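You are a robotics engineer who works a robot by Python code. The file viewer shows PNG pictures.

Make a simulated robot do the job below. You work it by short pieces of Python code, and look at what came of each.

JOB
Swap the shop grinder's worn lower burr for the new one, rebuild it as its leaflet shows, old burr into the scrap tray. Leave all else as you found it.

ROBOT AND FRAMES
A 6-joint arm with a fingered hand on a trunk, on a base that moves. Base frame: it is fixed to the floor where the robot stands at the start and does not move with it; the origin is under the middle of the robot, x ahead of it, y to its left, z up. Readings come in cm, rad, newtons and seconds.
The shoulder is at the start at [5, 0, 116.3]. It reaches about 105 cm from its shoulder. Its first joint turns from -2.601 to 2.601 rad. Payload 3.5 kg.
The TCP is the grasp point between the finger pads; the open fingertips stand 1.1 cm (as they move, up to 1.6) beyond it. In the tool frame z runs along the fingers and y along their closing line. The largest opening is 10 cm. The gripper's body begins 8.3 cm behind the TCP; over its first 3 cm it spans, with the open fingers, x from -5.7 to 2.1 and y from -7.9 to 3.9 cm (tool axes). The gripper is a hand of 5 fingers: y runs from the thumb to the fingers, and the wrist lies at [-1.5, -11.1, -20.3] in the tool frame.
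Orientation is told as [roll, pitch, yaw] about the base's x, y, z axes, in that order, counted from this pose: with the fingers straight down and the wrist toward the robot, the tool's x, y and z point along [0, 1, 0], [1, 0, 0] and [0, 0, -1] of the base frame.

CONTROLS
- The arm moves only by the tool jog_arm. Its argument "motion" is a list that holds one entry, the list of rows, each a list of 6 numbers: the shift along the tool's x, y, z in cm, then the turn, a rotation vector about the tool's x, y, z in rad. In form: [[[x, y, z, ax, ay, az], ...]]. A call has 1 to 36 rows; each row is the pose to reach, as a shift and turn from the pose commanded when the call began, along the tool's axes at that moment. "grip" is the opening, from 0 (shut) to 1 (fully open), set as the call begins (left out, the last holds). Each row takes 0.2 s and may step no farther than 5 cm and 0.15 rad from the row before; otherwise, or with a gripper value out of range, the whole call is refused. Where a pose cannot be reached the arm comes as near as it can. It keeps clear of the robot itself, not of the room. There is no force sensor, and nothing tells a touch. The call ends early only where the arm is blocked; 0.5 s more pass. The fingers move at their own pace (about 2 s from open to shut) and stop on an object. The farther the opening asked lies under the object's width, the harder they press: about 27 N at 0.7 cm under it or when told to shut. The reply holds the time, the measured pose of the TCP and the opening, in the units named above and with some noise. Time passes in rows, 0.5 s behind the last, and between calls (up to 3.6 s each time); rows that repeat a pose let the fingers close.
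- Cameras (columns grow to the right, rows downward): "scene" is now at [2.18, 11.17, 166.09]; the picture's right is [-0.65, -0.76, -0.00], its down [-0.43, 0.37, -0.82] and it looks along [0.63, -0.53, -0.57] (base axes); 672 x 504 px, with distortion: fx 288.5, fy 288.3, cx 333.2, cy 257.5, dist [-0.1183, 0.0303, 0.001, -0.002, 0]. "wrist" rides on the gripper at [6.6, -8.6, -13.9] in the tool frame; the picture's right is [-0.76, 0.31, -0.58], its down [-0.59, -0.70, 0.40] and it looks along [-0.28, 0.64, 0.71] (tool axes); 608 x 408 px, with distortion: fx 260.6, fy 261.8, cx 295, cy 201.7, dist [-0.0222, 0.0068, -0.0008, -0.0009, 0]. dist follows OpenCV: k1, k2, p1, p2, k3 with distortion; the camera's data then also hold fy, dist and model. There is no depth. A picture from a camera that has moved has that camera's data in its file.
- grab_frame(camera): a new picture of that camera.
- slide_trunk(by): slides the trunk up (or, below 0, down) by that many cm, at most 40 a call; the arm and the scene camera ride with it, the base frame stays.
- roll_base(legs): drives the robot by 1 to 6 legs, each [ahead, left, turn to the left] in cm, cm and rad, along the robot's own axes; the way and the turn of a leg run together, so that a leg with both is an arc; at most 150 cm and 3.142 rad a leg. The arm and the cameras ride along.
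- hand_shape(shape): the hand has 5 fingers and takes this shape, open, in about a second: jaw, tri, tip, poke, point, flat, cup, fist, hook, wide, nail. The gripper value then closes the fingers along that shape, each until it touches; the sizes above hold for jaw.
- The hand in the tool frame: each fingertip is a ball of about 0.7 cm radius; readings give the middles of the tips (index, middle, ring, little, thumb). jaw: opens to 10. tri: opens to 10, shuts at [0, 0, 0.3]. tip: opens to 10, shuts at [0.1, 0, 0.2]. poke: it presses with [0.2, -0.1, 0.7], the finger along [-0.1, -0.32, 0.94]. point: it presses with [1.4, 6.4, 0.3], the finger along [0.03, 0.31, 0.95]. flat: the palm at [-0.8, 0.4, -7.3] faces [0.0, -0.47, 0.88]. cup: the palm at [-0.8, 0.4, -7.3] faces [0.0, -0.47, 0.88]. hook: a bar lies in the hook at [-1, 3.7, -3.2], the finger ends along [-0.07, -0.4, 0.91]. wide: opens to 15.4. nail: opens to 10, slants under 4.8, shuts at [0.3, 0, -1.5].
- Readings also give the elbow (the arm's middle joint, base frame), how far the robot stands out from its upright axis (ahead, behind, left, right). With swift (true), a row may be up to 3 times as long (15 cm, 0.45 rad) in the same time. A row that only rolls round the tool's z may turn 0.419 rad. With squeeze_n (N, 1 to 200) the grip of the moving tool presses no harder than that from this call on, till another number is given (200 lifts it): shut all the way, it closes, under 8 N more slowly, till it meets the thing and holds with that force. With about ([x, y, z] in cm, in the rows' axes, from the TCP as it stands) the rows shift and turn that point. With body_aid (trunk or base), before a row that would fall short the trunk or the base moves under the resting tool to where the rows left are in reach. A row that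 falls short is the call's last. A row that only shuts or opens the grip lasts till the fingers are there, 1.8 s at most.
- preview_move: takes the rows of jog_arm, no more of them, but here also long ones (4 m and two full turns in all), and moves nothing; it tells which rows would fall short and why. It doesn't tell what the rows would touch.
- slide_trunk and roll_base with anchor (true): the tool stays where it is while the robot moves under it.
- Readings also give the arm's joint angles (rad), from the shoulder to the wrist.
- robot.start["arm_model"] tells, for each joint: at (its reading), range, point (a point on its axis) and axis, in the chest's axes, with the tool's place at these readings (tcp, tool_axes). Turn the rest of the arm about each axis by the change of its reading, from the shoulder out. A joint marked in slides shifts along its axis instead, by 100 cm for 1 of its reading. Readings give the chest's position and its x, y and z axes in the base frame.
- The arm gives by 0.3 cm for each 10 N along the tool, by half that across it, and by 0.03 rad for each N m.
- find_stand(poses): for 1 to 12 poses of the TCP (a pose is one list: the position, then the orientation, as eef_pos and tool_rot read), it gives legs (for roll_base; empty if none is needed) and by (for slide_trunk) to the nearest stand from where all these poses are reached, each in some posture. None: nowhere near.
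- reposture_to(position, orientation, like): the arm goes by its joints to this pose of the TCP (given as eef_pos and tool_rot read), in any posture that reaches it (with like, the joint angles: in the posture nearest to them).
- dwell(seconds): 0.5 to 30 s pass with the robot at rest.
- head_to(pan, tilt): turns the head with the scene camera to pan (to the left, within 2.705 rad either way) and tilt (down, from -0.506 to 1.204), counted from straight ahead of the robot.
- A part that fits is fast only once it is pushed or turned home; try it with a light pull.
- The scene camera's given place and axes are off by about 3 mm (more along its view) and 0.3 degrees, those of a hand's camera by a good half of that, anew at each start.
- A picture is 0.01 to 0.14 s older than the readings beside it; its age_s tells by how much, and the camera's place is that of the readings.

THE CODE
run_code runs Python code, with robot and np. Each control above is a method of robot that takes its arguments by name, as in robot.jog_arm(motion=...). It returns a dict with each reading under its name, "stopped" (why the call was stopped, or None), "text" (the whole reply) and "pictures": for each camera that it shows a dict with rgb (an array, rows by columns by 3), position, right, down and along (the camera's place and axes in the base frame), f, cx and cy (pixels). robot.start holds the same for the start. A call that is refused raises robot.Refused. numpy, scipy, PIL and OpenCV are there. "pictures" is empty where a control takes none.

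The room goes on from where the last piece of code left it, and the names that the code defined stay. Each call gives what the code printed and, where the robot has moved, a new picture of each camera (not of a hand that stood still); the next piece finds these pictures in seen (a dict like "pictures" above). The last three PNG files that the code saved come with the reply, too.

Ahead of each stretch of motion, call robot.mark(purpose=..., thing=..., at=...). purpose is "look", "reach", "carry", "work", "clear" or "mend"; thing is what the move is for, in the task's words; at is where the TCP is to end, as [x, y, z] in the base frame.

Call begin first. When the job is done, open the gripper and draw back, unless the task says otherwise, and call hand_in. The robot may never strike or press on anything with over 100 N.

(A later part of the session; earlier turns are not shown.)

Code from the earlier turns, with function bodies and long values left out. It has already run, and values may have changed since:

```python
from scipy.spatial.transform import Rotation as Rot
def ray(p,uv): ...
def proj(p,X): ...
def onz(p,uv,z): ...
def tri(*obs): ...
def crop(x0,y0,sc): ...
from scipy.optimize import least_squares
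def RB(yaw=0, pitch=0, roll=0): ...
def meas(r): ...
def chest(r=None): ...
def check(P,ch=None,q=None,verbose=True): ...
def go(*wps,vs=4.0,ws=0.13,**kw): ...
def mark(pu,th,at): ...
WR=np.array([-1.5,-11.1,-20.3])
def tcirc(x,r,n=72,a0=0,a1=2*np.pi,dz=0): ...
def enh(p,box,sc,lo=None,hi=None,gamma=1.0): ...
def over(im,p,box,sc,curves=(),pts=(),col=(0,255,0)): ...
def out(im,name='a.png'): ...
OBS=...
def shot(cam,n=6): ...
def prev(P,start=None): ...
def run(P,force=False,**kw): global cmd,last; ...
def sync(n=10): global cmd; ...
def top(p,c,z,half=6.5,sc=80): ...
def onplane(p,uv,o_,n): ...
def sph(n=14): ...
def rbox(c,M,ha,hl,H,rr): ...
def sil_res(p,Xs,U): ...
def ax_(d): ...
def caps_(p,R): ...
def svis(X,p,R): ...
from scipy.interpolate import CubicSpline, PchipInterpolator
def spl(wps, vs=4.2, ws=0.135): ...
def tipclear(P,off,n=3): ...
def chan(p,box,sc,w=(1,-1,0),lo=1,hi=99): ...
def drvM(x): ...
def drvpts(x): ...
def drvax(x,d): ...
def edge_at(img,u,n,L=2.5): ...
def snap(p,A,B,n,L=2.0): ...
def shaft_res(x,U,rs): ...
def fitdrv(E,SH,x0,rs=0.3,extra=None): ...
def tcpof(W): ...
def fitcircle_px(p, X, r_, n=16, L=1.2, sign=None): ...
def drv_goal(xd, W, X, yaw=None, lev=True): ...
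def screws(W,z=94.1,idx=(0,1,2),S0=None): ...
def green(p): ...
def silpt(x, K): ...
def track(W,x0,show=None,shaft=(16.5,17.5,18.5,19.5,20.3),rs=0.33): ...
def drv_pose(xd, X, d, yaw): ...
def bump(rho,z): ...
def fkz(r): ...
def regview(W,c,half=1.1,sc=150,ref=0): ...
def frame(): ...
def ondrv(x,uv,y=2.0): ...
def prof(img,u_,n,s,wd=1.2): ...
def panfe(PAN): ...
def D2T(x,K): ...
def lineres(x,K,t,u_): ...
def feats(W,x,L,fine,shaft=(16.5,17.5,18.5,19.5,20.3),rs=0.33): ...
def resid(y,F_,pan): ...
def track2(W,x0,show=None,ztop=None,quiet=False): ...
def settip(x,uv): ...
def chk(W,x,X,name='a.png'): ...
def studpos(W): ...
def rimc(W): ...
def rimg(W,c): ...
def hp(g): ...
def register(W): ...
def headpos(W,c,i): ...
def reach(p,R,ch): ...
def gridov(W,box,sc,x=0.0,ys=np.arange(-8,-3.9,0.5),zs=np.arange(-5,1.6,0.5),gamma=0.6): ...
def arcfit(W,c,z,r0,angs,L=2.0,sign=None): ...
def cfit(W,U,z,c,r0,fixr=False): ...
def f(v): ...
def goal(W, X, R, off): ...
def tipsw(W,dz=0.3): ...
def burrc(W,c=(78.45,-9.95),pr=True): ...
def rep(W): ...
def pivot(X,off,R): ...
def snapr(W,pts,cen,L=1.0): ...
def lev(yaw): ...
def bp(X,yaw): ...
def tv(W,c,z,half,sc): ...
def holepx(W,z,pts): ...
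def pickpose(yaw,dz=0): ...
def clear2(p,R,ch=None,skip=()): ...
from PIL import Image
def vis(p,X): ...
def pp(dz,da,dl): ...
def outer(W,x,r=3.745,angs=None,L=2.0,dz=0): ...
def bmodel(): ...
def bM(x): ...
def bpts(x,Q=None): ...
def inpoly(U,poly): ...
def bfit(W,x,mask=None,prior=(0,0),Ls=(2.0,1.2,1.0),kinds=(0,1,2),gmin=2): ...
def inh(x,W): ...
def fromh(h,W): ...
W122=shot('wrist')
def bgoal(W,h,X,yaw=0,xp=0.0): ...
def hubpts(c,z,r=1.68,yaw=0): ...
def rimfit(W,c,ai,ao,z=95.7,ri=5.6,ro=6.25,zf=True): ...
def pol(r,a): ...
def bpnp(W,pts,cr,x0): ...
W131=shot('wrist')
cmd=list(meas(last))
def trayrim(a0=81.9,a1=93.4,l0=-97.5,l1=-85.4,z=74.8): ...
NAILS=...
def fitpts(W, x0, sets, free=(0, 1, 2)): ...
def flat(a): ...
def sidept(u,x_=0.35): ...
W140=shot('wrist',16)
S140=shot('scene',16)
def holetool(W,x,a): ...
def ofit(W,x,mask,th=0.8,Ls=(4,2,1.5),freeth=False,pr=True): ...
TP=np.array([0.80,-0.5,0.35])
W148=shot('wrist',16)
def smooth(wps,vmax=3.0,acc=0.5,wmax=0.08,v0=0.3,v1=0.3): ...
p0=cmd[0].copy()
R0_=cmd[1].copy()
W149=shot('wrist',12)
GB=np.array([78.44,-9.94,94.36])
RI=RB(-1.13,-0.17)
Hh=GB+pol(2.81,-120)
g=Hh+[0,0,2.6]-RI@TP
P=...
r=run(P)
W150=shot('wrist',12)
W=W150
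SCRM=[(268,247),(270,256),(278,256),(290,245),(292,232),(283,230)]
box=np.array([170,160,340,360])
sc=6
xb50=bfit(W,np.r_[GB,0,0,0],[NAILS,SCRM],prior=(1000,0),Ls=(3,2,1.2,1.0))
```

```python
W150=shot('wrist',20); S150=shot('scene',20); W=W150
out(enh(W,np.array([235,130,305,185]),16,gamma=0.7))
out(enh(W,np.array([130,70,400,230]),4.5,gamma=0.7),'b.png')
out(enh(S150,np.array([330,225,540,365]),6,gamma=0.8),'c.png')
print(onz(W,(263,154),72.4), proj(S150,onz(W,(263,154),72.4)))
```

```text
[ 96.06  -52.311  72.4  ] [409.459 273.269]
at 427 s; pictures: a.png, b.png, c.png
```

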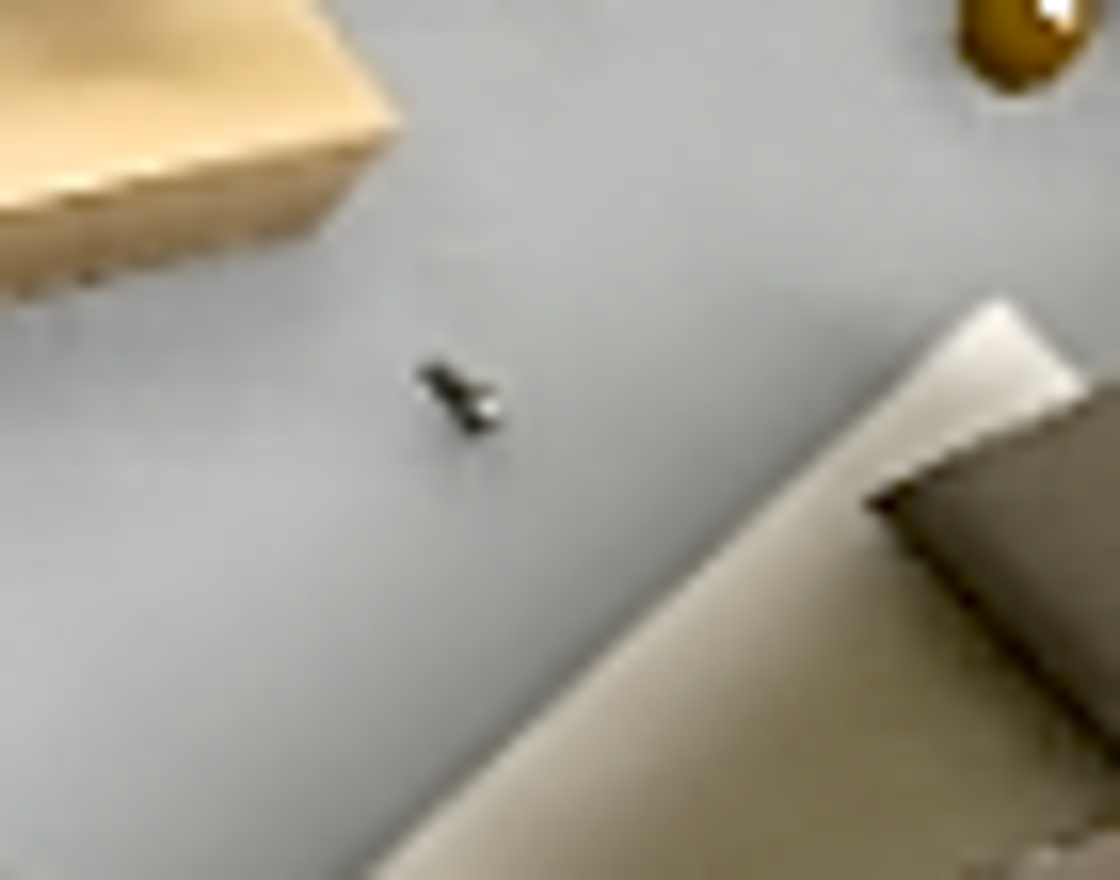

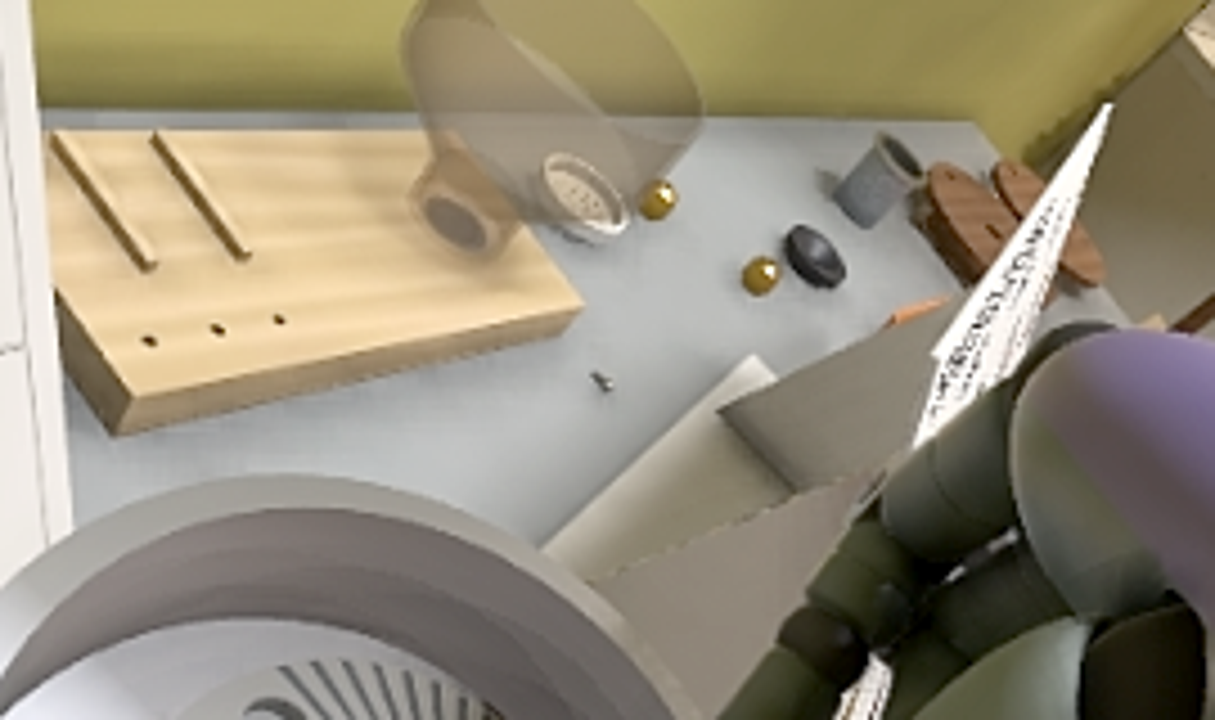

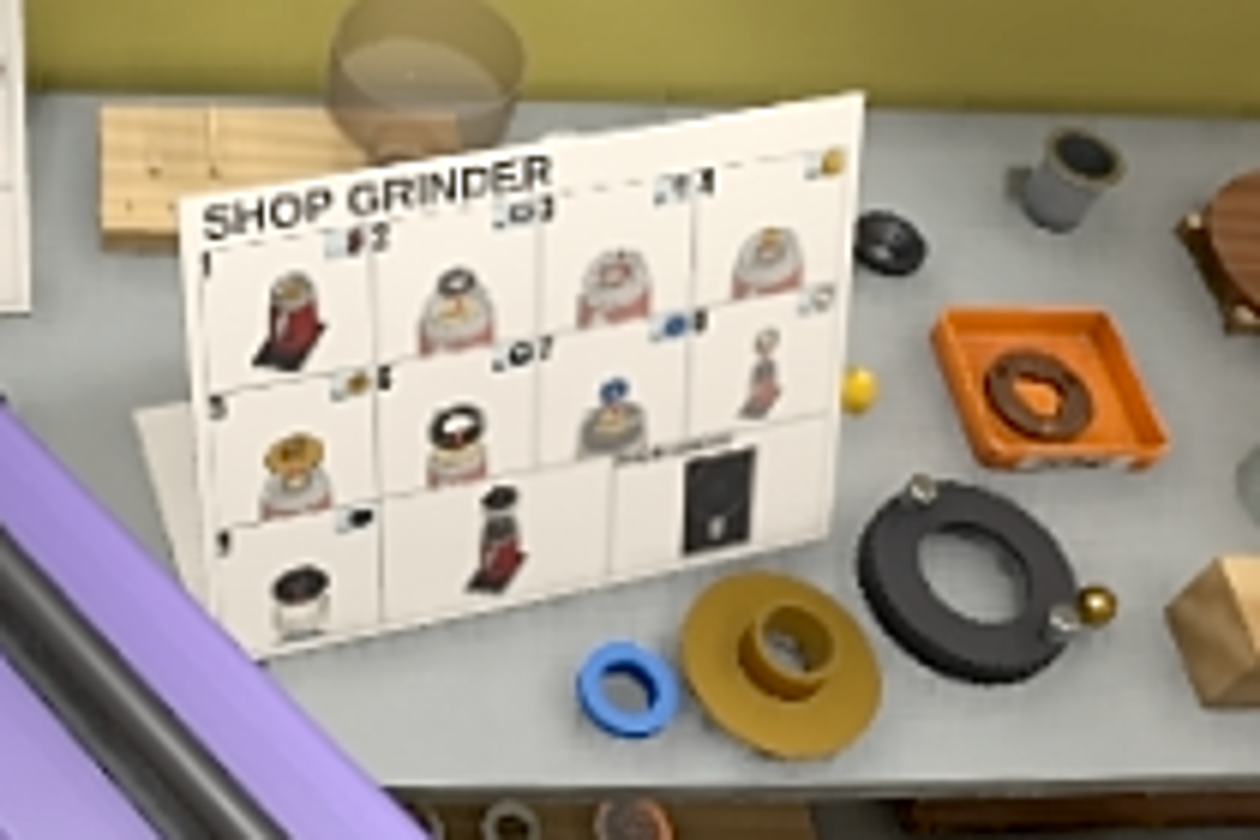

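```python
mark('look','floor behind the robot',cmd[0])
r=robot.head_to(pan=2.65,tilt=0.85); last=r
Sb=shot('scene',2)
im=np.clip(255*(Sb['rgb']/255.)**0.7,0,255).astype(np.uint8); im=np.array(Image.fromarray(im).resize((1344,1008),Image.BICUBIC))
t=np.linspace(0,2*np.pi,120)
out(over(im,Sb,np.array([0,0,672,504]),2,[vis(Sb,np.c_[-4+42*np.cos(t),-38.5+42*np.sin(t),0*t])]))
cwb=crop(235,130,16); hB_=onz(W150,cwb(482,408),72.49); tB_=onz(W150,cwb(428,372),72.26); print(hB_,tB_,np.degrees(np.arctan2(*(tB_-hB_)[1::-1])))
```

```text
[ 95.638 -52.49   72.49 ] [ 96.582 -52.223  72.26 ] 15.816245386341015
at 430 s; pictures: scene, wrist, a.png
```

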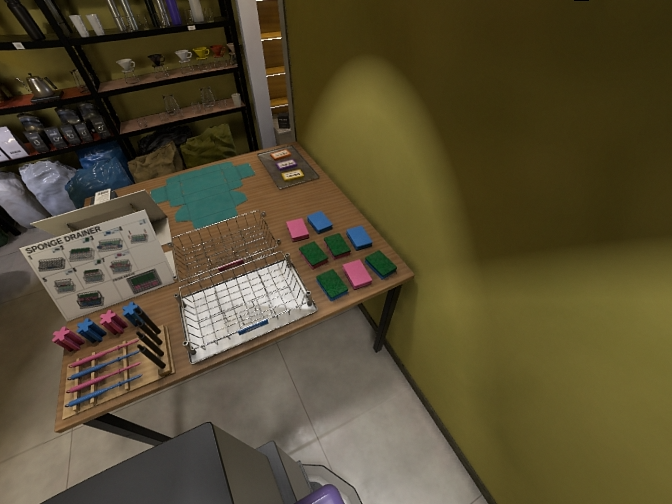

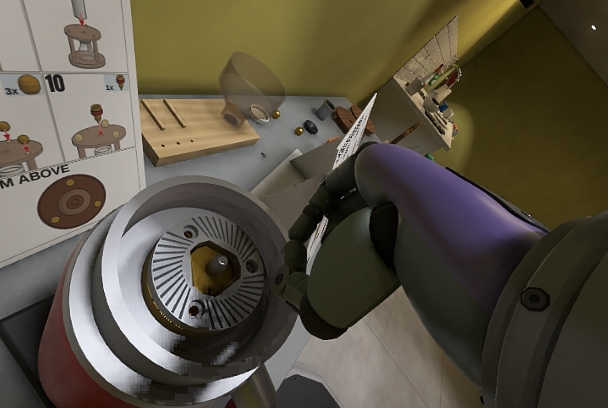

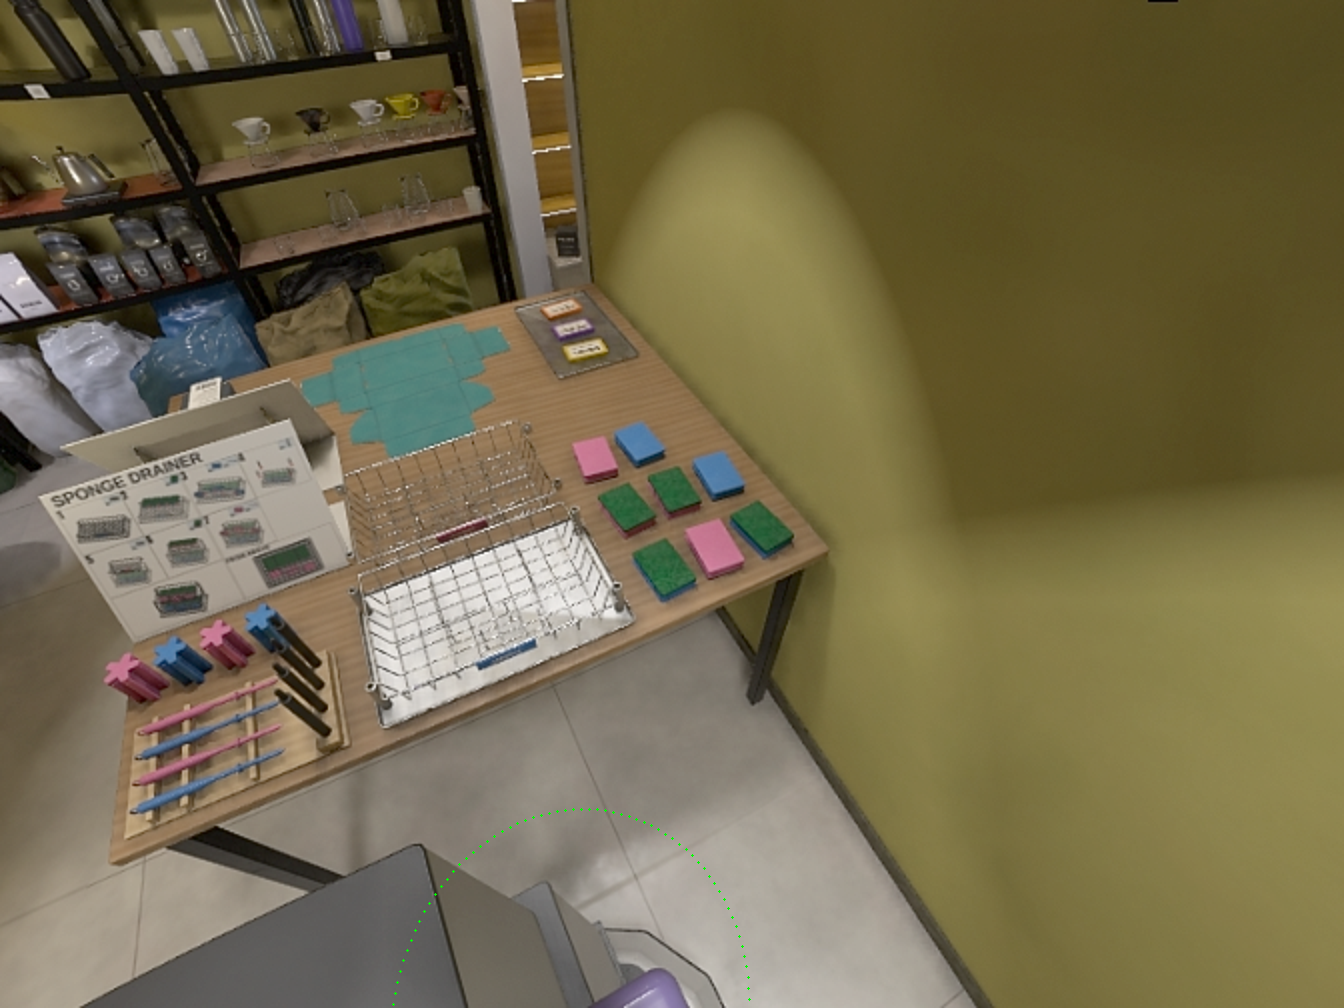

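```python
foot=onz(Sb,(755/2,702/2),0); print('foot',foot)
for z in (72,76,80,85): print(z,onz(Sb,(828/2,552/2),z).round(1),onz(Sb,(110/2,858/2),z).round(1),onz(Sb,(790/2,575/2),z-4).round(1))
r=robot.head_to(pan=0,tilt=0.85); last=r; print(r['stands out'])
def RR_(yaw,roll,pitch=0): return RB(yaw,pitch,roll)
R=RB(0,0,0.65); print(R.round(2), R@WR)
```

```text
foot [-46.069  39.031   0.   ]
72 [-45.   46.8  72. ] [-46.3 -89.7  72. ] [-45.9  38.3  68. ]
76 [-42.9  44.1  76. ] [-44.2 -86.7  76. ] [-43.9  36.1  72. ]
80 [-40.9  41.5  80. ] [-42.  -83.7  80. ] [-41.9  33.8  76. ]
85 [-38.3  38.1  85. ] [-39.4 -80.   85. ] [-39.3  31.1  81. ]
[63.0, 31.8, 43.0, 31.0]
[[ 0.    1.    0.  ]
 [ 0.8   0.    0.61]
 [ 0.61  0.   -0.8 ]] [-11.1   -13.479  15.253]
at 432 s; pictures: scene, wrist
```

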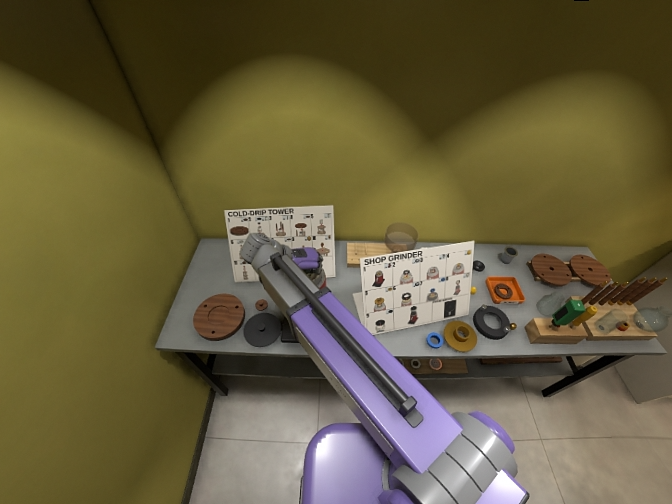

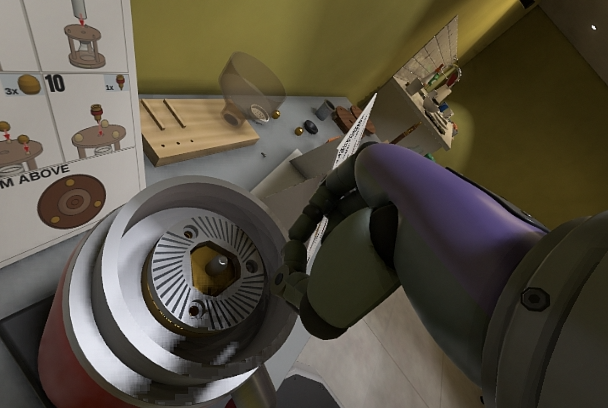

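```python
def ona(p,uv,ax,val):
    o,d=ray(p,uv); return o+d*(val-o[ax])/d[ax]
cs=crop(262,285,13); cc=crop(0,190,5.5)
print('junction top',ona(S140,cs(512,130),0,71.3))
for a in (64.5,65.4,66): print('front bottom',ona(S140,cs(510,468),0,a))
print('W140 front',ona(W140,cc(20,370),1,-9.95),ona(W140,cc(85,350),1,-9.95),'mouth',ona(W140,cc(200,495),1,-11.1), 'body jn',ona(W140,cc(495,470),1,-11.1))
w=W140; print([ (z,onz(w,cc(20,370),z).round(1)) for z in (84,86,88,90)])
print('W131',[(z,onz(W131,(256,393),z).round(1)) for z in (83,85,87,89)])
out(enh(W131,np.array([215,330,310,408]),10,gamma=0.6))
out(enh(W122,np.array([225,325,320,403]),10,gamma=0.6),'b.png')
```

```text
junction top [71.3   -9.884 92.057]
front bottom [ 64.5   -10.06   87.511]
front bottom [65.4   -9.837 85.865]
front bottom [66.    -9.688 84.767]
W140 front [65.548 -9.95  83.753] [66.45  -9.95  85.538] mouth [ 67.73  -11.1    82.837] body jn [ 71.168 -11.1    87.616]
[(84, array([ 65.6, -10. ,  84. ])), (86, array([ 66.1, -10.4,  86. ])), (88, array([ 66.6, -10.8,  88. ])), (90, array([ 67.1, -11.2,  90. ]))]
W131 [(83, array([ 64.7, -10.2,  83. ])), (85, array([65.7, -9.6, 85. ])), (87, array([66.7, -9.1, 87. ])), (89, array([67.6, -8.5, 89. ]))]
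at 432 s; pictures: a.png, b.png
```

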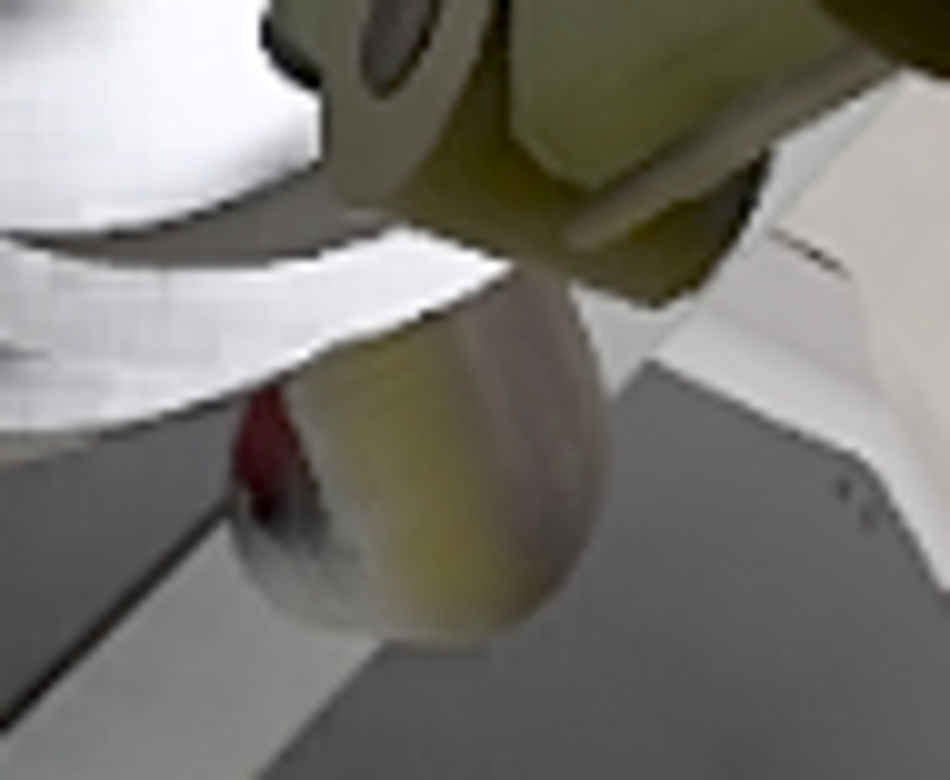

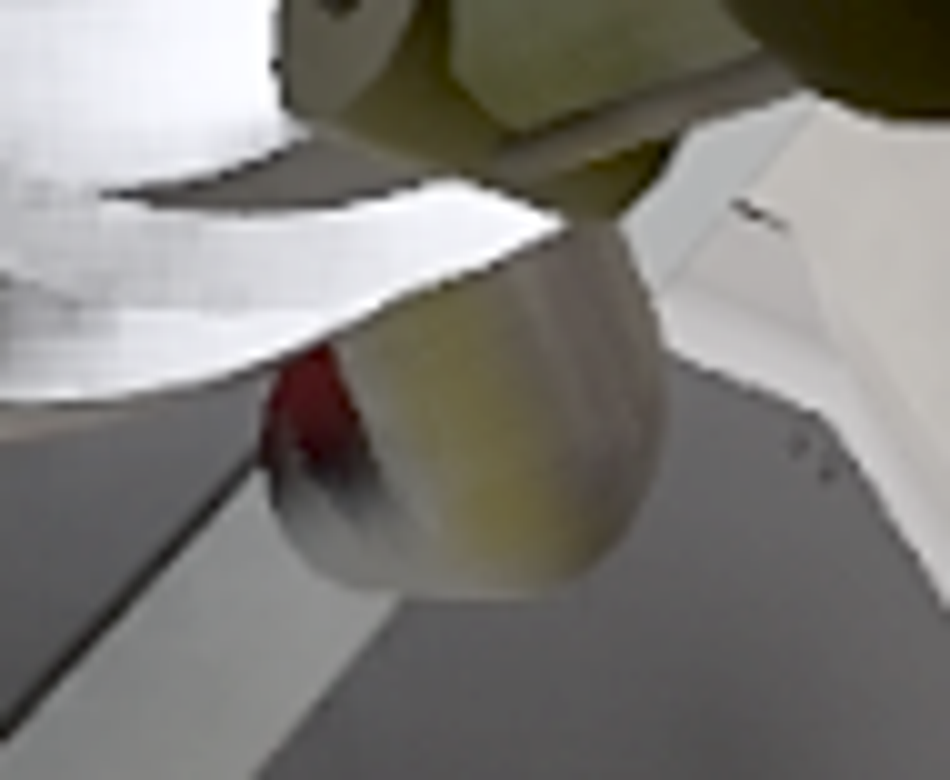

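```python
def chain(a,b,r,n=4): return [(*p,r) for p in np.linspace(a,b,n)]
def handsph(o=0.95):   # o: how much farther out each tip is than when it holds a screw head
    S_=chain((0.35,0.75+o,-1.5),(0.45,2.6+o*0.7,-2.6),0.72)+chain((0.45,2.6+o*0.7,-2.6),(0.6,4.4+o*0.5,-3.6),0.8)+[(0.6,4.6+o*0.5,-3.7,1.1)]+chain((0.6,4.6+o*0.5,-3.9),(0.9,4.6,-8),1.15)
    S_+=chain((0.2,-0.8-o,-1.5),(0.2,-2.6-o*0.7,-2.1),0.75)+chain((-0.3,-3.3-o*0.6,-2.25),(0.7,-3.3-o*0.6,-2.25),0.85,3)+chain((0.2,-3.6-o*0.6,-2.8),(0.2,-4.6,-5.5),1.2)+chain((0.2,-4.6,-5.5),(0.2,-3.5,-9.5),2.0)
    for tip,pip in (((-0.84,-1.2,-3.3),(-1.1,3.3,-3.8)),((-2.36,-1.7,-4.0),(-2.75,3.0,-4.2)),((-3.34,-1.6,-4.9),(-4.4,2.4,-5.1))):
        S_+=chain(tip,pip,0.8)+[(*pip,1.05)]+chain(pip,(pip[0],pip[1],-8.5),1.05)
    for x in (-4.2,-1.7,0.8):
        for y,z in ((2.5,-9),(-1,-10),(-5,-11.5),(-6.3,-11.3),(2.3,-11.3)): S_.append((x,y,z,1.7))
    S_+=chain((-1.5,-5,-13),(-1.5,-11.1,-20.3),4.3)+[(-1.5,-11.1,-20.3,5.2)]+chain((6.6,-8.6,-13.9),(2,-8,-15),1.5)+[(6.9,-9.2,-14.6,2.2)]
    return np.array(S_)
def sdbox(X,lo,hi):
    d=np.maximum(np.array(lo)-X,X-np.array(hi)); return np.linalg.norm(np.maximum(d,0),axis=1)+np.minimum(d.max(1),0)
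def sdseg(X,a,b):
    a=np.array(a,float);b=np.array(b,float); t=np.clip((X-a)@(b-a)/((b-a)@(b-a)),0,1); return np.linalg.norm(X-a-t[:,None]*(b-a),axis=1)
def sdcyl(X,c,r,z0,z1,ri=None):
    rr=np.linalg.norm(X[:,:2]-c,axis=1); d=np.c_[rr-r if ri is None else np.maximum(rr-r,ri-rr),np.maximum(z0-X[:,2],X[:,2]-z1)]; return np.linalg.norm(np.maximum(d,0),axis=1)+np.minimum(d.max(1),0)
GC=np.array([78.45,-9.94])
SD={'spout':lambda X:np.minimum(sdseg(X,(71.5,-9.95,90.3),(67,-9.95,87)),sdseg(X,(67,-9.95,87),(66.9,-9.95,83)))-1.5,
    'body':lambda X:sdcyl(X,GC,7.2,74,92.6),'rim':lambda X:sdcyl(X,GC,6.25,92,95.62,5.6),'burr':lambda X:sdcyl(X,GC,3.75,92,94.38,1.6),'stud':lambda X:sdcyl(X,GC,0.55,92,95.35),
    'plate':lambda X:sdbox(X,(63.8,-17.9,70),(87,-2.1,74.0)),'bench':lambda X:sdbox(X,(60.2,-140,68),(116,50,72.05)),
    'shop':lambda X:np.array([np.linalg.norm(OBS['shop']-x,axis=1).min() for x in X]),'cold':lambda X:np.array([np.linalg.norm(OBS['cold']-x,axis=1).min() for x in X])}
def hclear(p,R,o=0.95,keys=None,n=4):
    H=handsph(o); X=p+H[:,:3]@R.T; res=[]
    for k,f in SD.items():
        if keys and k not in keys: continue
        d=f(X)-H[:,3]; i=d.argmin(); res.append((round(float(d[i]),2),k,H[i,:3].round(1).tolist()))
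    return sorted(res)[:n]
HA=np.array([69.1,-12.15,74.44]); HO=np.array([0.33,-0.1,-0.68])
for yaw in (-0.45,-0.55):
  for roll in (0.5,0.58):
    R=RB(yaw,0,roll); p=HA-R@HO+RB(yaw)@[0,-0.5,0]; print(yaw,roll,hclear(p,R))
ch2=(chest()[0]+[-18,0,0],chest()[1])
RK=RB(-0.5,0,0.55); pK=HA-RK@HO+RB(-0.5)@[0,-0.5,0]
c0=[cmd[0]+[-18,0,0],cmd[1]]; cmd_s=cmd; cmd=c0
P=spl([((61.5,-16.5,93),RB(-0.8,-0.08,0.25)),((64.5,-17.5,85),RB(-0.55,0,0.5)),(pK-RK@[0,0,4.5],RK)],vs=3.0,ws=0.12); cmd=cmd_s
for p,R in P: print(p.round(1),round(reach(p,R,ch2),1),hclear(p,R,n=2))
check(P+[(pK,RK)],ch2)
```

```text
-0.45 0.5 [(-0.52, 'body', [0.6, 5.1, -3.7]), (0.35, 'plate', [0.2, -1.8, -1.5]), (1.82, 'spout', [0.2, -3.9, -8.2]), (2.3, 'bench', [0.2, -1.8, -1.5])]
-0.45 0.58 [(-0.31, 'body', [0.6, 5.1, -3.7]), (0.3, 'plate', [0.2, -1.8, -1.5]), (2.25, 'bench', [0.2, -1.8, -1.5]), (2.4, 'spout', [0.2, -3.9, -8.2])]
-0.55 0.5 [(-0.04, 'body', [0.6, 5.1, -3.7]), (0.35, 'plate', [0.2, -1.8, -1.5]), (1.54, 'spout', [0.2, -3.9, -8.2]), (2.3, 'bench', [0.2, -1.8, -1.5])]
-0.55 0.58 [(0.18, 'body', [0.6, 5.1, -3.7]), (0.3, 'plate', [0.2, -1.8, -1.5]), (2.12, 'spout', [0.2, -3.9, -8.2]), (2.25, 'bench', [0.2, -1.8, -1.5])]
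[ 59.4 -14.3  96.4] 57.6 [(11.6, 'spout', [0.2, -1.8, -1.5]), (12.06, 'rim', [0.6, 5.1, -3.7])]
[ 60.2 -15.3  95.2] 55.2 [(10.71, 'spout', [0.2, -1.8, -1.5]), (11.26, 'rim', [0.6, 5.1, -3.7])]
[ 60.9 -16.1  94. ] 53.2 [(9.87, 'spout', [0.2, -1.8, -1.5]), (10.54, 'body', [0.4, 1.7, -1.5])]
[ 61.7 -16.6  92.6] 51.7 [(8.86, 'spout', [0.2, -1.8, -1.5]), (9.58, 'body', [0.6, 5.1, -3.7])]
[ 62.7 -17.1  90.1] 51.1 [(7.38, 'spout', [0.2, -1.8, -1.5]), (8.3, 'body', [0.6, 5.1, -3.7])]
[ 63.6 -17.4  87.4] 51.1 [(6.38, 'spout', [0.2, -1.8, -1.5]), (7.62, 'body', [0.6, 5.1, -3.7])]
[ 64.6 -17.5  84.8] 51.9 [(5.99, 'spout', [0.2, -1.8, -1.5]), (6.9, 'body', [0.6, 5.1, -3.7])]
[ 65.7 -16.9  82.2] 53.9 [(4.96, 'spout', [0.7, -3.9, -2.2]), (5.72, 'body', [0.6, 5.1, -3.7])]
[ 66.7 -15.6  79.7] 56.1 [(3.46, 'spout', [0.7, -3.9, -2.2]), (4.04, 'body', [0.6, 5.1, -3.7])]
[ 67.7 -14.   77.5] 58.3 [(2.12, 'body', [0.6, 5.1, -3.7]), (2.73, 'spout', [0.7, -3.9, -2.2])]
10 / 11 [ 68.784 -11.893  73.688] q [-0.384  1.047  0.     0.137 -0.73  -0.325  1.705]  []
at 432 s; pictures: none, as the robot has not moved
```

```python
RK=RB(-0.65,0,0.56); pK=HA-RK@HO+RB(-0.65)@[0,-0.3,0]; print(hclear(pK,RK))
mark('mend','dropped burr screw',pK)
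r=robot.roll_base(legs=[[-18,0,0]]); last=r; print(r['stopped'],r['robot x, y, heading'],chest()[0],meas(r)[0])
cmd=list(meas(last)); sync()
P=spl([((61.5,-16.5,93),RB(-0.9,-0.08,0.25)),((64.5,-17.3,85),RB(-0.7,0,0.5)),(pK-RK@[0,0,4.0],RK)],vs=3.0,ws=0.12)
print(min(hclear(p,R,n=1)[0] for p,R in P))
r=run(P,grip=0.18,squeeze_n=5); print(r['fingertips'])
W151=shot('wrist',10); S151=shot('scene',6); W=W151
box=np.array([190,160,370,340]); sc=6
out(over(enh(W,box,sc,gamma=0.6),W,box,sc,[vis(W,tcirc([*GC,74,0,0],7.2,200))],[HA]))
```

```text
[(0.32, 'plate', [0.2, -1.8, -1.5]), (0.58, 'body', [0.6, 5.1, -3.7]), (1.65, 'spout', [0.2, -3.9, -8.2]), (2.27, 'bench', [0.2, -1.8, -1.5])]
None [-12.24, -36.72, -0.259] [ -1.221 -38.513 121.04 ] [ 57.923 -13.264  97.42 ]
sync shift [0.02  0.091 0.006] mrad [ 0.4 -1.4 -1. ] rms 0.025
(2.11, 'spout', [0.2, -4.6, -5.5])
t 436.6 pos [ 67.686 -13.584  77.2  ] err [-0.018  0.071  0.122] rerr [2. 4. 1.] gap 1.71 q [-0.407, 1.094, 0.0, 0.113, -0.831, -0.464, 1.911]
[[0.34, 1.63, -1.32], [-0.95, -1.17, -3.16], [-2.42, -1.68, -4.18], [-3.24, -1.63, -4.9], [0.21, -1.72, -1.5]]
at 437 s; pictures: scene, wrist, a.png
```

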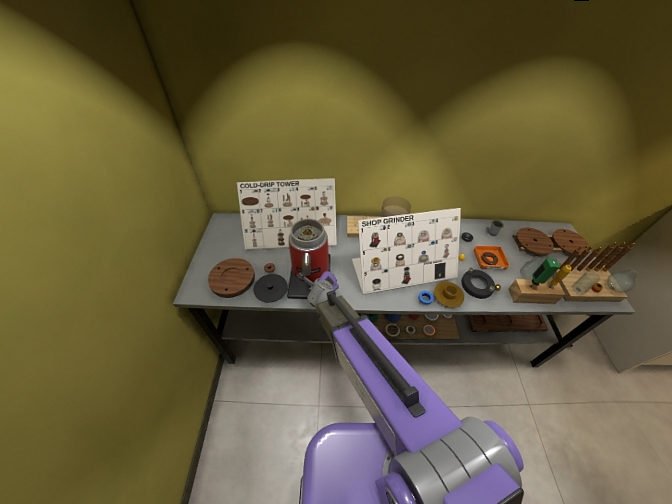

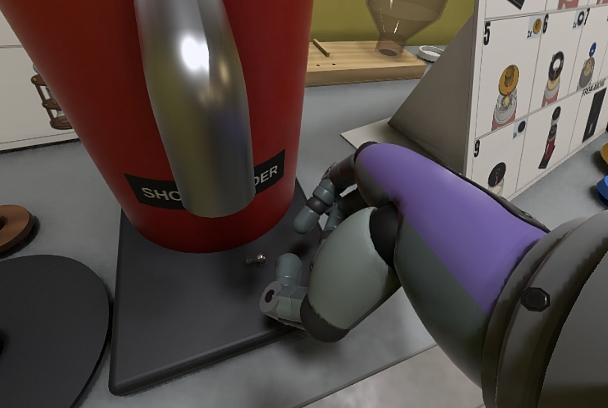

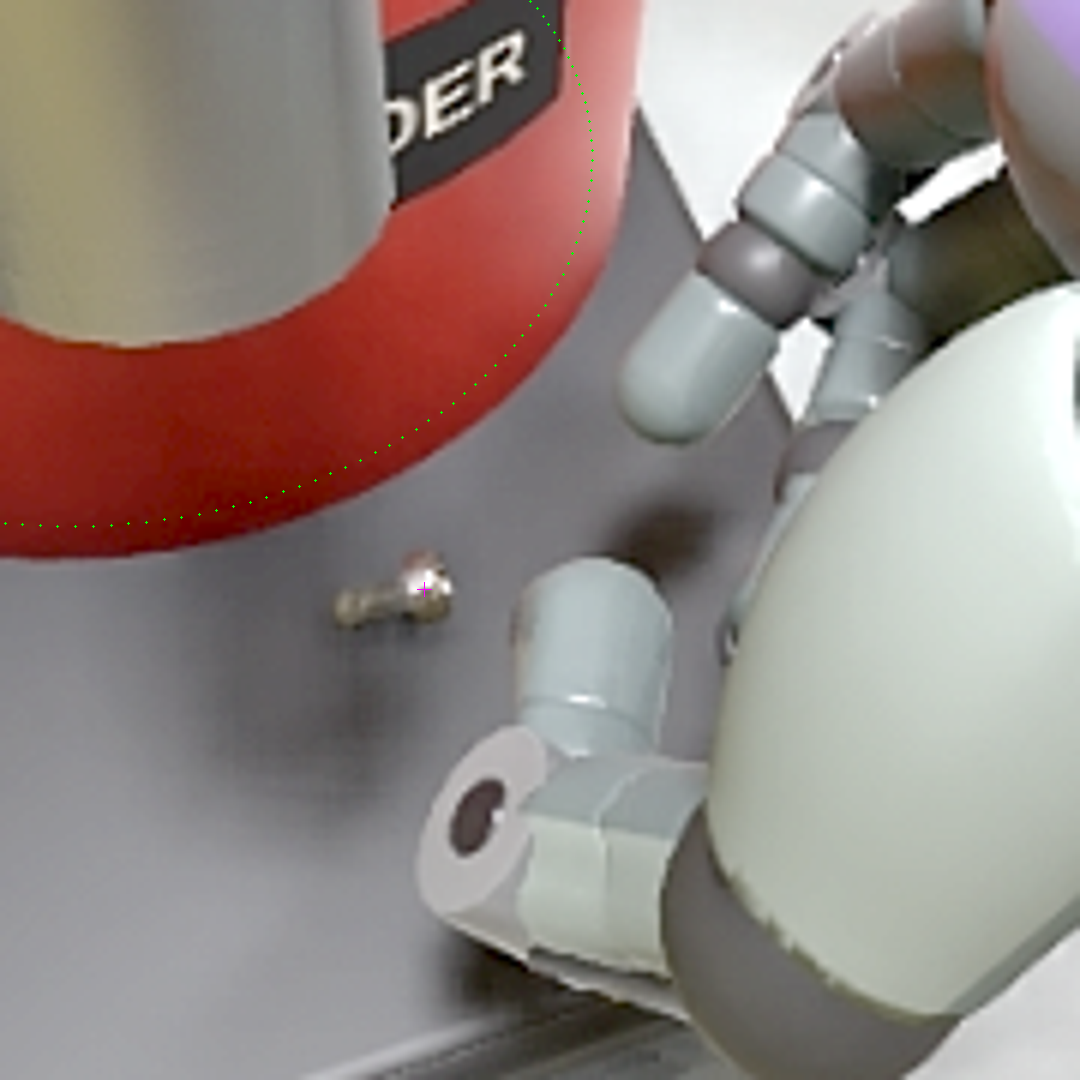

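```python
W151=shot('wrist',24); W=W151; box=np.array([238,245,274,272]); sc=28
out(enh(W,box,sc,gamma=0.7))
c6=crop(190,160,6); cw=crop(35,280,20)
print('head',tri((W140,cw(497,548)),(W,c6(426,587))),'tip',tri((W140,cw(622,330)),(W,c6(345,608))))
print('corner',tri((W140,cc(222,105)),(W,(110.5,386))))
U=snapr(W,[c6(*u) for u in [(10,558),(100,558),(200,543),(300,513),(400,472),(480,418),(550,345),(600,270)]]+[(140,232),(160,245),(128,218)],np.array([210,180]),2)
for z in (73.6,73.8,74.0,74.2):
    X=np.array([onz(W,u,z) for u in U]); o=least_squares(lambda x:np.linalg.norm(X[:,:2]-x[:2],axis=1)-x[2],[78.4,-10,7.3]); print(z,o.x,np.abs(o.fun).max().round(2), np.linalg.norm(X[:,:2]-GC,axis=1).round(2))
```

```text
head (array([ 69.091, -12.172,  74.504]), [0.0, 0.0]) tip (array([ 69.197, -11.109,  74.32 ]), [0.03, 0.03])
corner (array([63.827, -2.371, 74.22 ]), [0.11, 0.11])
73.6 [79.047 -9.921  8.042] 0.02 [7.49 7.47 7.45 7.45 7.47 7.51 7.57 7.69 7.72 7.6  7.88]
73.8 [78.842 -9.921  7.957] 0.02 [7.6  7.58 7.57 7.57 7.58 7.61 7.63 7.72 7.75 7.67 7.86]
74.0 [78.637 -9.921  7.873] 0.02 [7.7  7.7  7.69 7.68 7.69 7.7  7.7  7.76 7.77 7.74 7.84]
74.2 [78.432 -9.921  7.788] 0.02 [7.81 7.81 7.81 7.8  7.8  7.8  7.77 7.79 7.8  7.82 7.82]
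at 437 s; pictures: a.png
```

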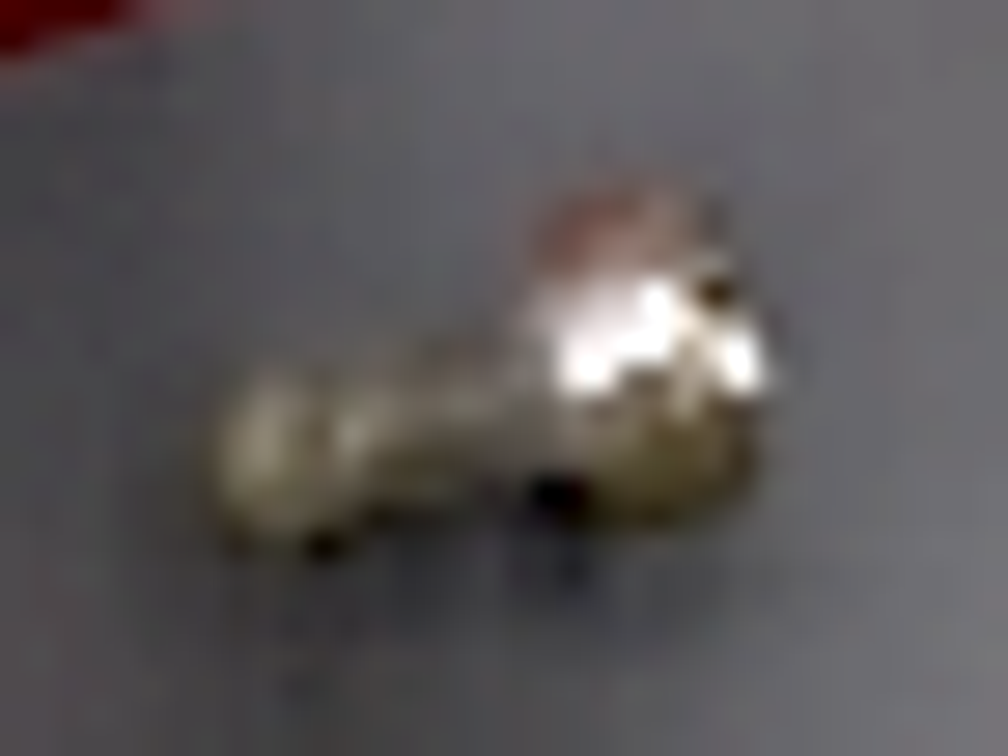

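```python
SD['body']=lambda X:np.maximum(np.linalg.norm(X[:,:2]-GC,axis=1)-np.interp(X[:,2],[74.2,92],[7.8,7.3]),X[:,2]-92.6)
SD['plate']=lambda X:sdbox(X,(63.8,-17.9,70),(87,-2.1,74.15))
RK=RB(-0.9,0,0.56); NI=np.array([0.35,1.82,-0.33])
X0=np.array([70.12,-12.26,74.47])
print(hclear(X0-RK@NI,RK,o=0.85))
g,Rg=goal(W151,X0+[0,0,1.1],RK,NI)
P=spl([(g+[-0.3,-0.4,1.0],RB(-0.82,0,0.56)),(g,Rg)],vs=1.2,ws=0.09); print([hclear(p,R,o=0.85,n=1)[0][:2] for p,R in P]); check(P)
mark('mend','dropped burr screw',g-[0,0,1.1])
r=run(P)
W152=shot('wrist',16); W=W152
box=np.array([230,190,340,310]); sc=9
pt,Rt=tcpof(W)
out(over(enh(W,box,sc,gamma=0.6),W,box,sc,[vis(W,tcirc([*GC,74.2,0,0],7.8,300))],[(69.09,-12.17,74.55),(69.2,-11.1,74.35)]))
print(pt+Rt@NI)
```

```text
[(0.48, 'plate', [0.2, -1.6, -1.5]), (0.6, 'spout', [0.8, -1.0, -10.0]), (0.74, 'body', [0.6, 5.0, -3.7]), (2.58, 'bench', [0.2, -1.6, -1.5])]
[(1.26, 'spout'), (0.73, 'spout'), (0.37, 'spout'), (0.33, 'spout')]
3 / 4 [ 69.015 -10.804  74.757] q [-0.51   1.085  0.     0.161 -0.987 -0.707  2.288]  []
t 437.7 pos [ 68.984 -10.676  74.8  ] err [-0.031  0.128  0.043] rerr [ 1. -2.  4.] gap 1.71 q [-0.511, 1.087, 0.0, 0.161, -0.986, -0.705, 2.286]
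[ 70.242 -12.22   75.427]
at 438 s; pictures: scene, wrist, a.png
```

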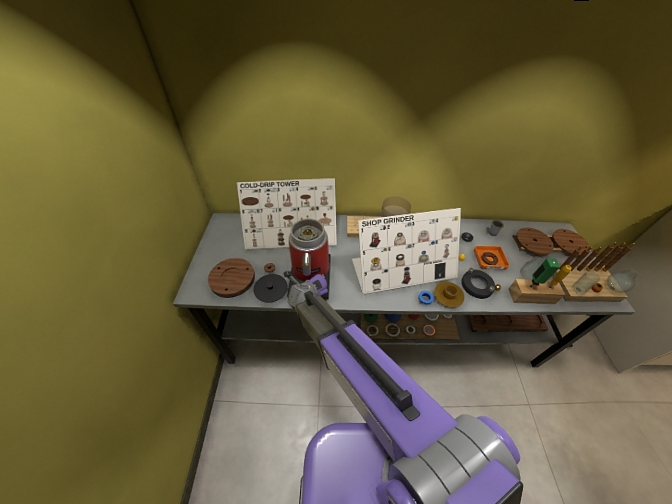

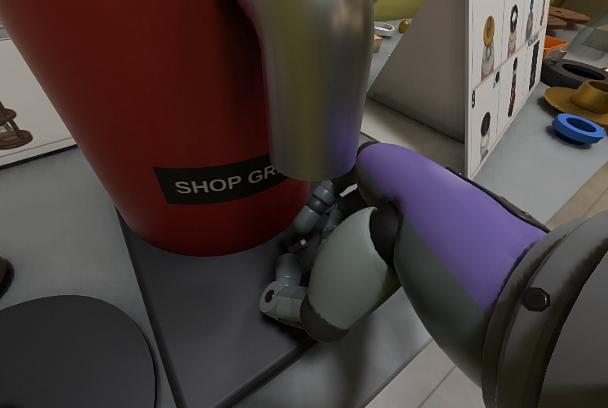

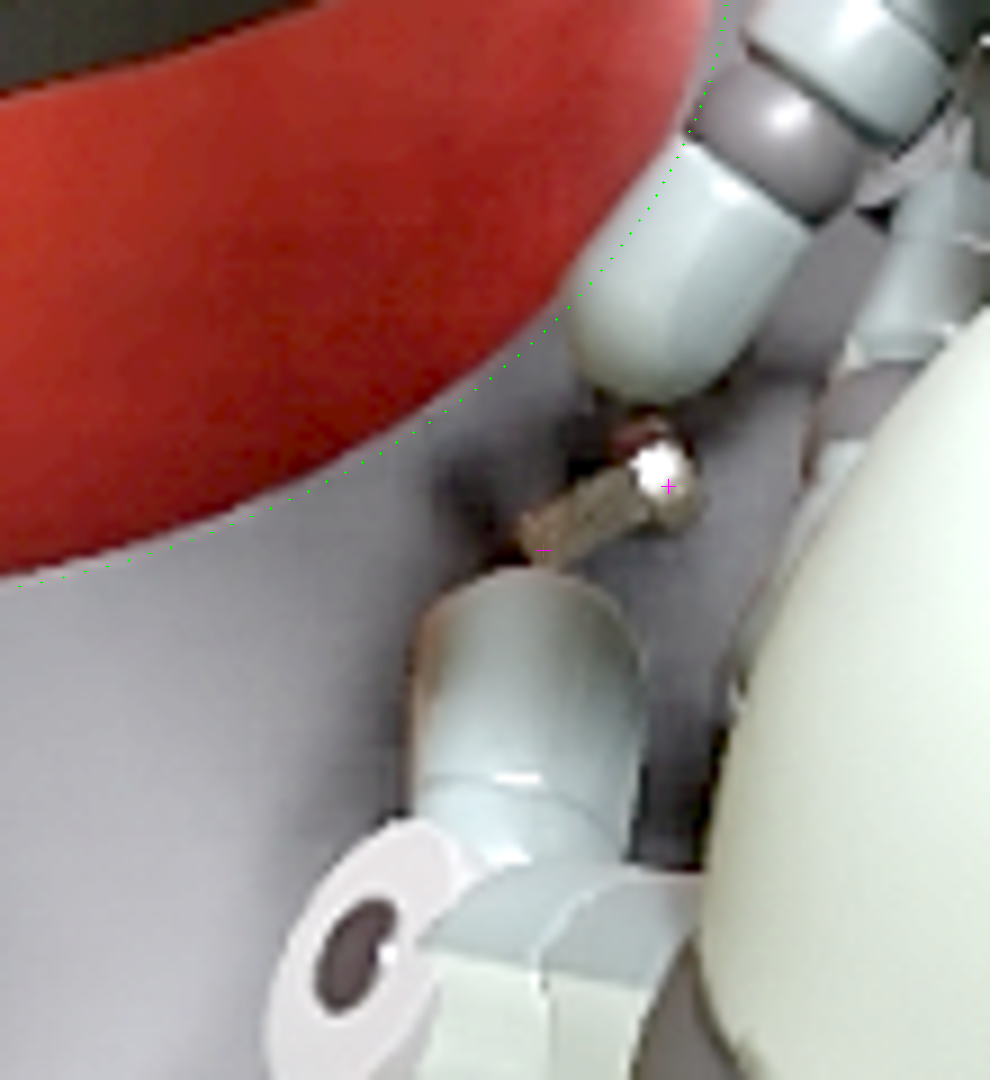

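```python
c9=crop(230,190,9)
Hd=onz(W152,c9(655,470),74.55); Tp=onz(W152,c9(535,540),74.35); print(Hd,Tp)
yh=np.array([np.cos(-0.9),np.sin(-0.9),0])
X0=np.r_[Hd[:2]+[1.03,-0.09],74.5]+0.35*yh
g,Rg=goal(W152,X0,RK,NI); print(g-cmd[0],hclear(X0-RK@NI,RK,o=0.85))
r=go((g+[0,0,0.5],Rg),(g,Rg),vs=0.6); print(r['fingertips'])
W153=shot('wrist',12); W=W153
box=np.array([250,200,340,290]); sc=11
out(enh(W,box,sc,gamma=0.6))
```

```text
[ 69.26  -12.161  74.55 ] [ 69.306 -11.093  74.35 ]
[ 0.265 -0.302 -0.918] [(0.4, 'spout', [0.2, -3.9, -8.2]), (0.51, 'plate', [0.2, -1.6, -1.5]), (0.53, 'body', [0.4, 2.1, -1.9]), (2.61, 'bench', [0.2, -1.6, -1.5])]
t 438.6 pos [ 69.219 -11.117  73.96 ] err [-0.061 -0.012  0.121] rerr [ 2. -1. -5.] gap 1.71 q [-0.503, 1.079, 0.0, 0.168, -0.981, -0.705, 2.285]
[[0.34, 1.63, -1.32], [-0.95, -1.17, -3.16], [-2.42, -1.68, -4.18], [-3.24, -1.63, -4.9], [0.21, -1.72, -1.5]]
at 439 s; pictures: scene, wrist, a.png
```

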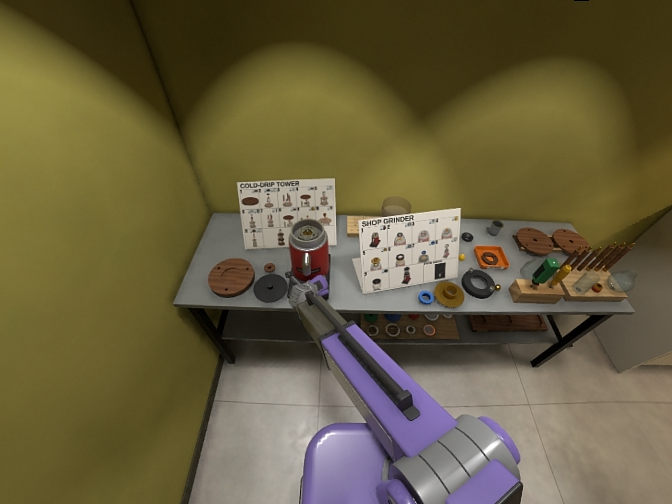

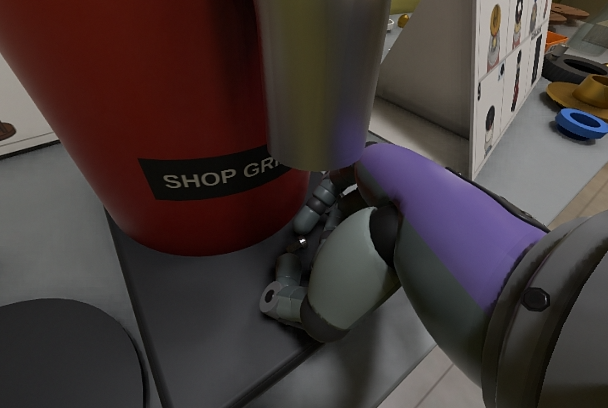

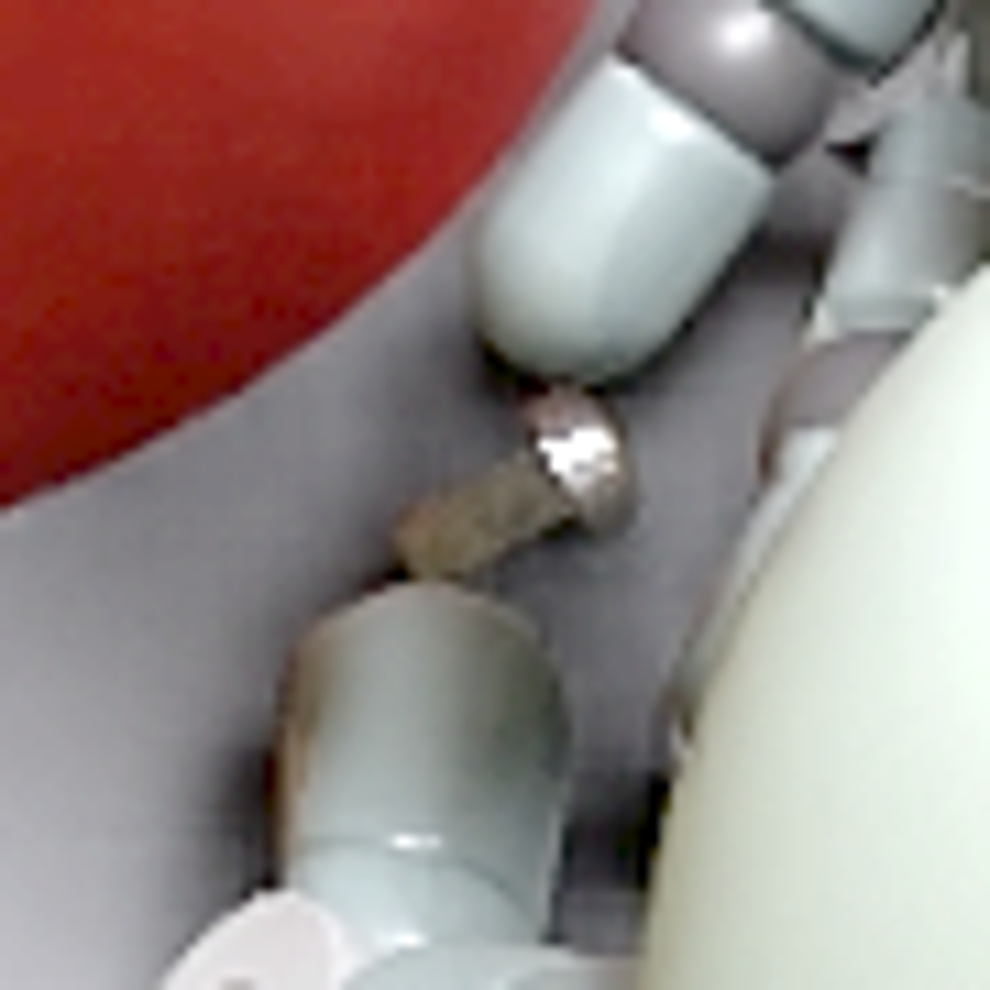

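```python
def scr(W,uh,ut,zp=74.13,pr=True):
    Hd=onz(W,uh,zp+0.42); Tp=onz(W,ut,zp+0.2); pt,Rt=tcpof(W)
    print('head',Hd,'tip',Tp,'len',np.linalg.norm(Tp-Hd).round(2),'dir',np.degrees(np.arctan2(*(Tp-Hd)[1::-1])).round(),'| tool',Rt.T@(Hd-pt),Rt.T@(Tp-pt)); return Hd,Tp
c11=crop(250,200,11); scr(W153,c11(580,458),c11(415,552))
p0=cmd[0].copy()
mark('mend','dropped burr screw',p0+[-1.4,0.2,0])
r=go((p0+[-1.4,0.2,0.02],cmd[1]),vs=0.25); print(r['fingertips'])
W154=shot('wrist',12); W=W154
out(enh(W,box,sc,gamma=0.6))
```

```text
head [ 69.096 -12.11   74.55 ] tip [ 69.164 -10.99   74.33 ] len 1.14 dir 86.0 | tool [-0.301  0.62  -0.78 ] [ 0.215 -0.216 -0.195]
t 440.4 pos [ 67.86  -10.967  73.89 ] err [-0.02  -0.062  0.031] rerr [ 2. -1. -5.] gap 1.71 q [-0.518, 1.07, 0.0, 0.157, -0.991, -0.712, 2.307]
[[0.34, 1.63, -1.32], [-0.95, -1.17, -3.16], [-2.42, -1.68, -4.18], [-3.24, -1.63, -4.9], [0.21, -1.72, -1.5]]
at 441 s; pictures: scene, wrist, a.png
```

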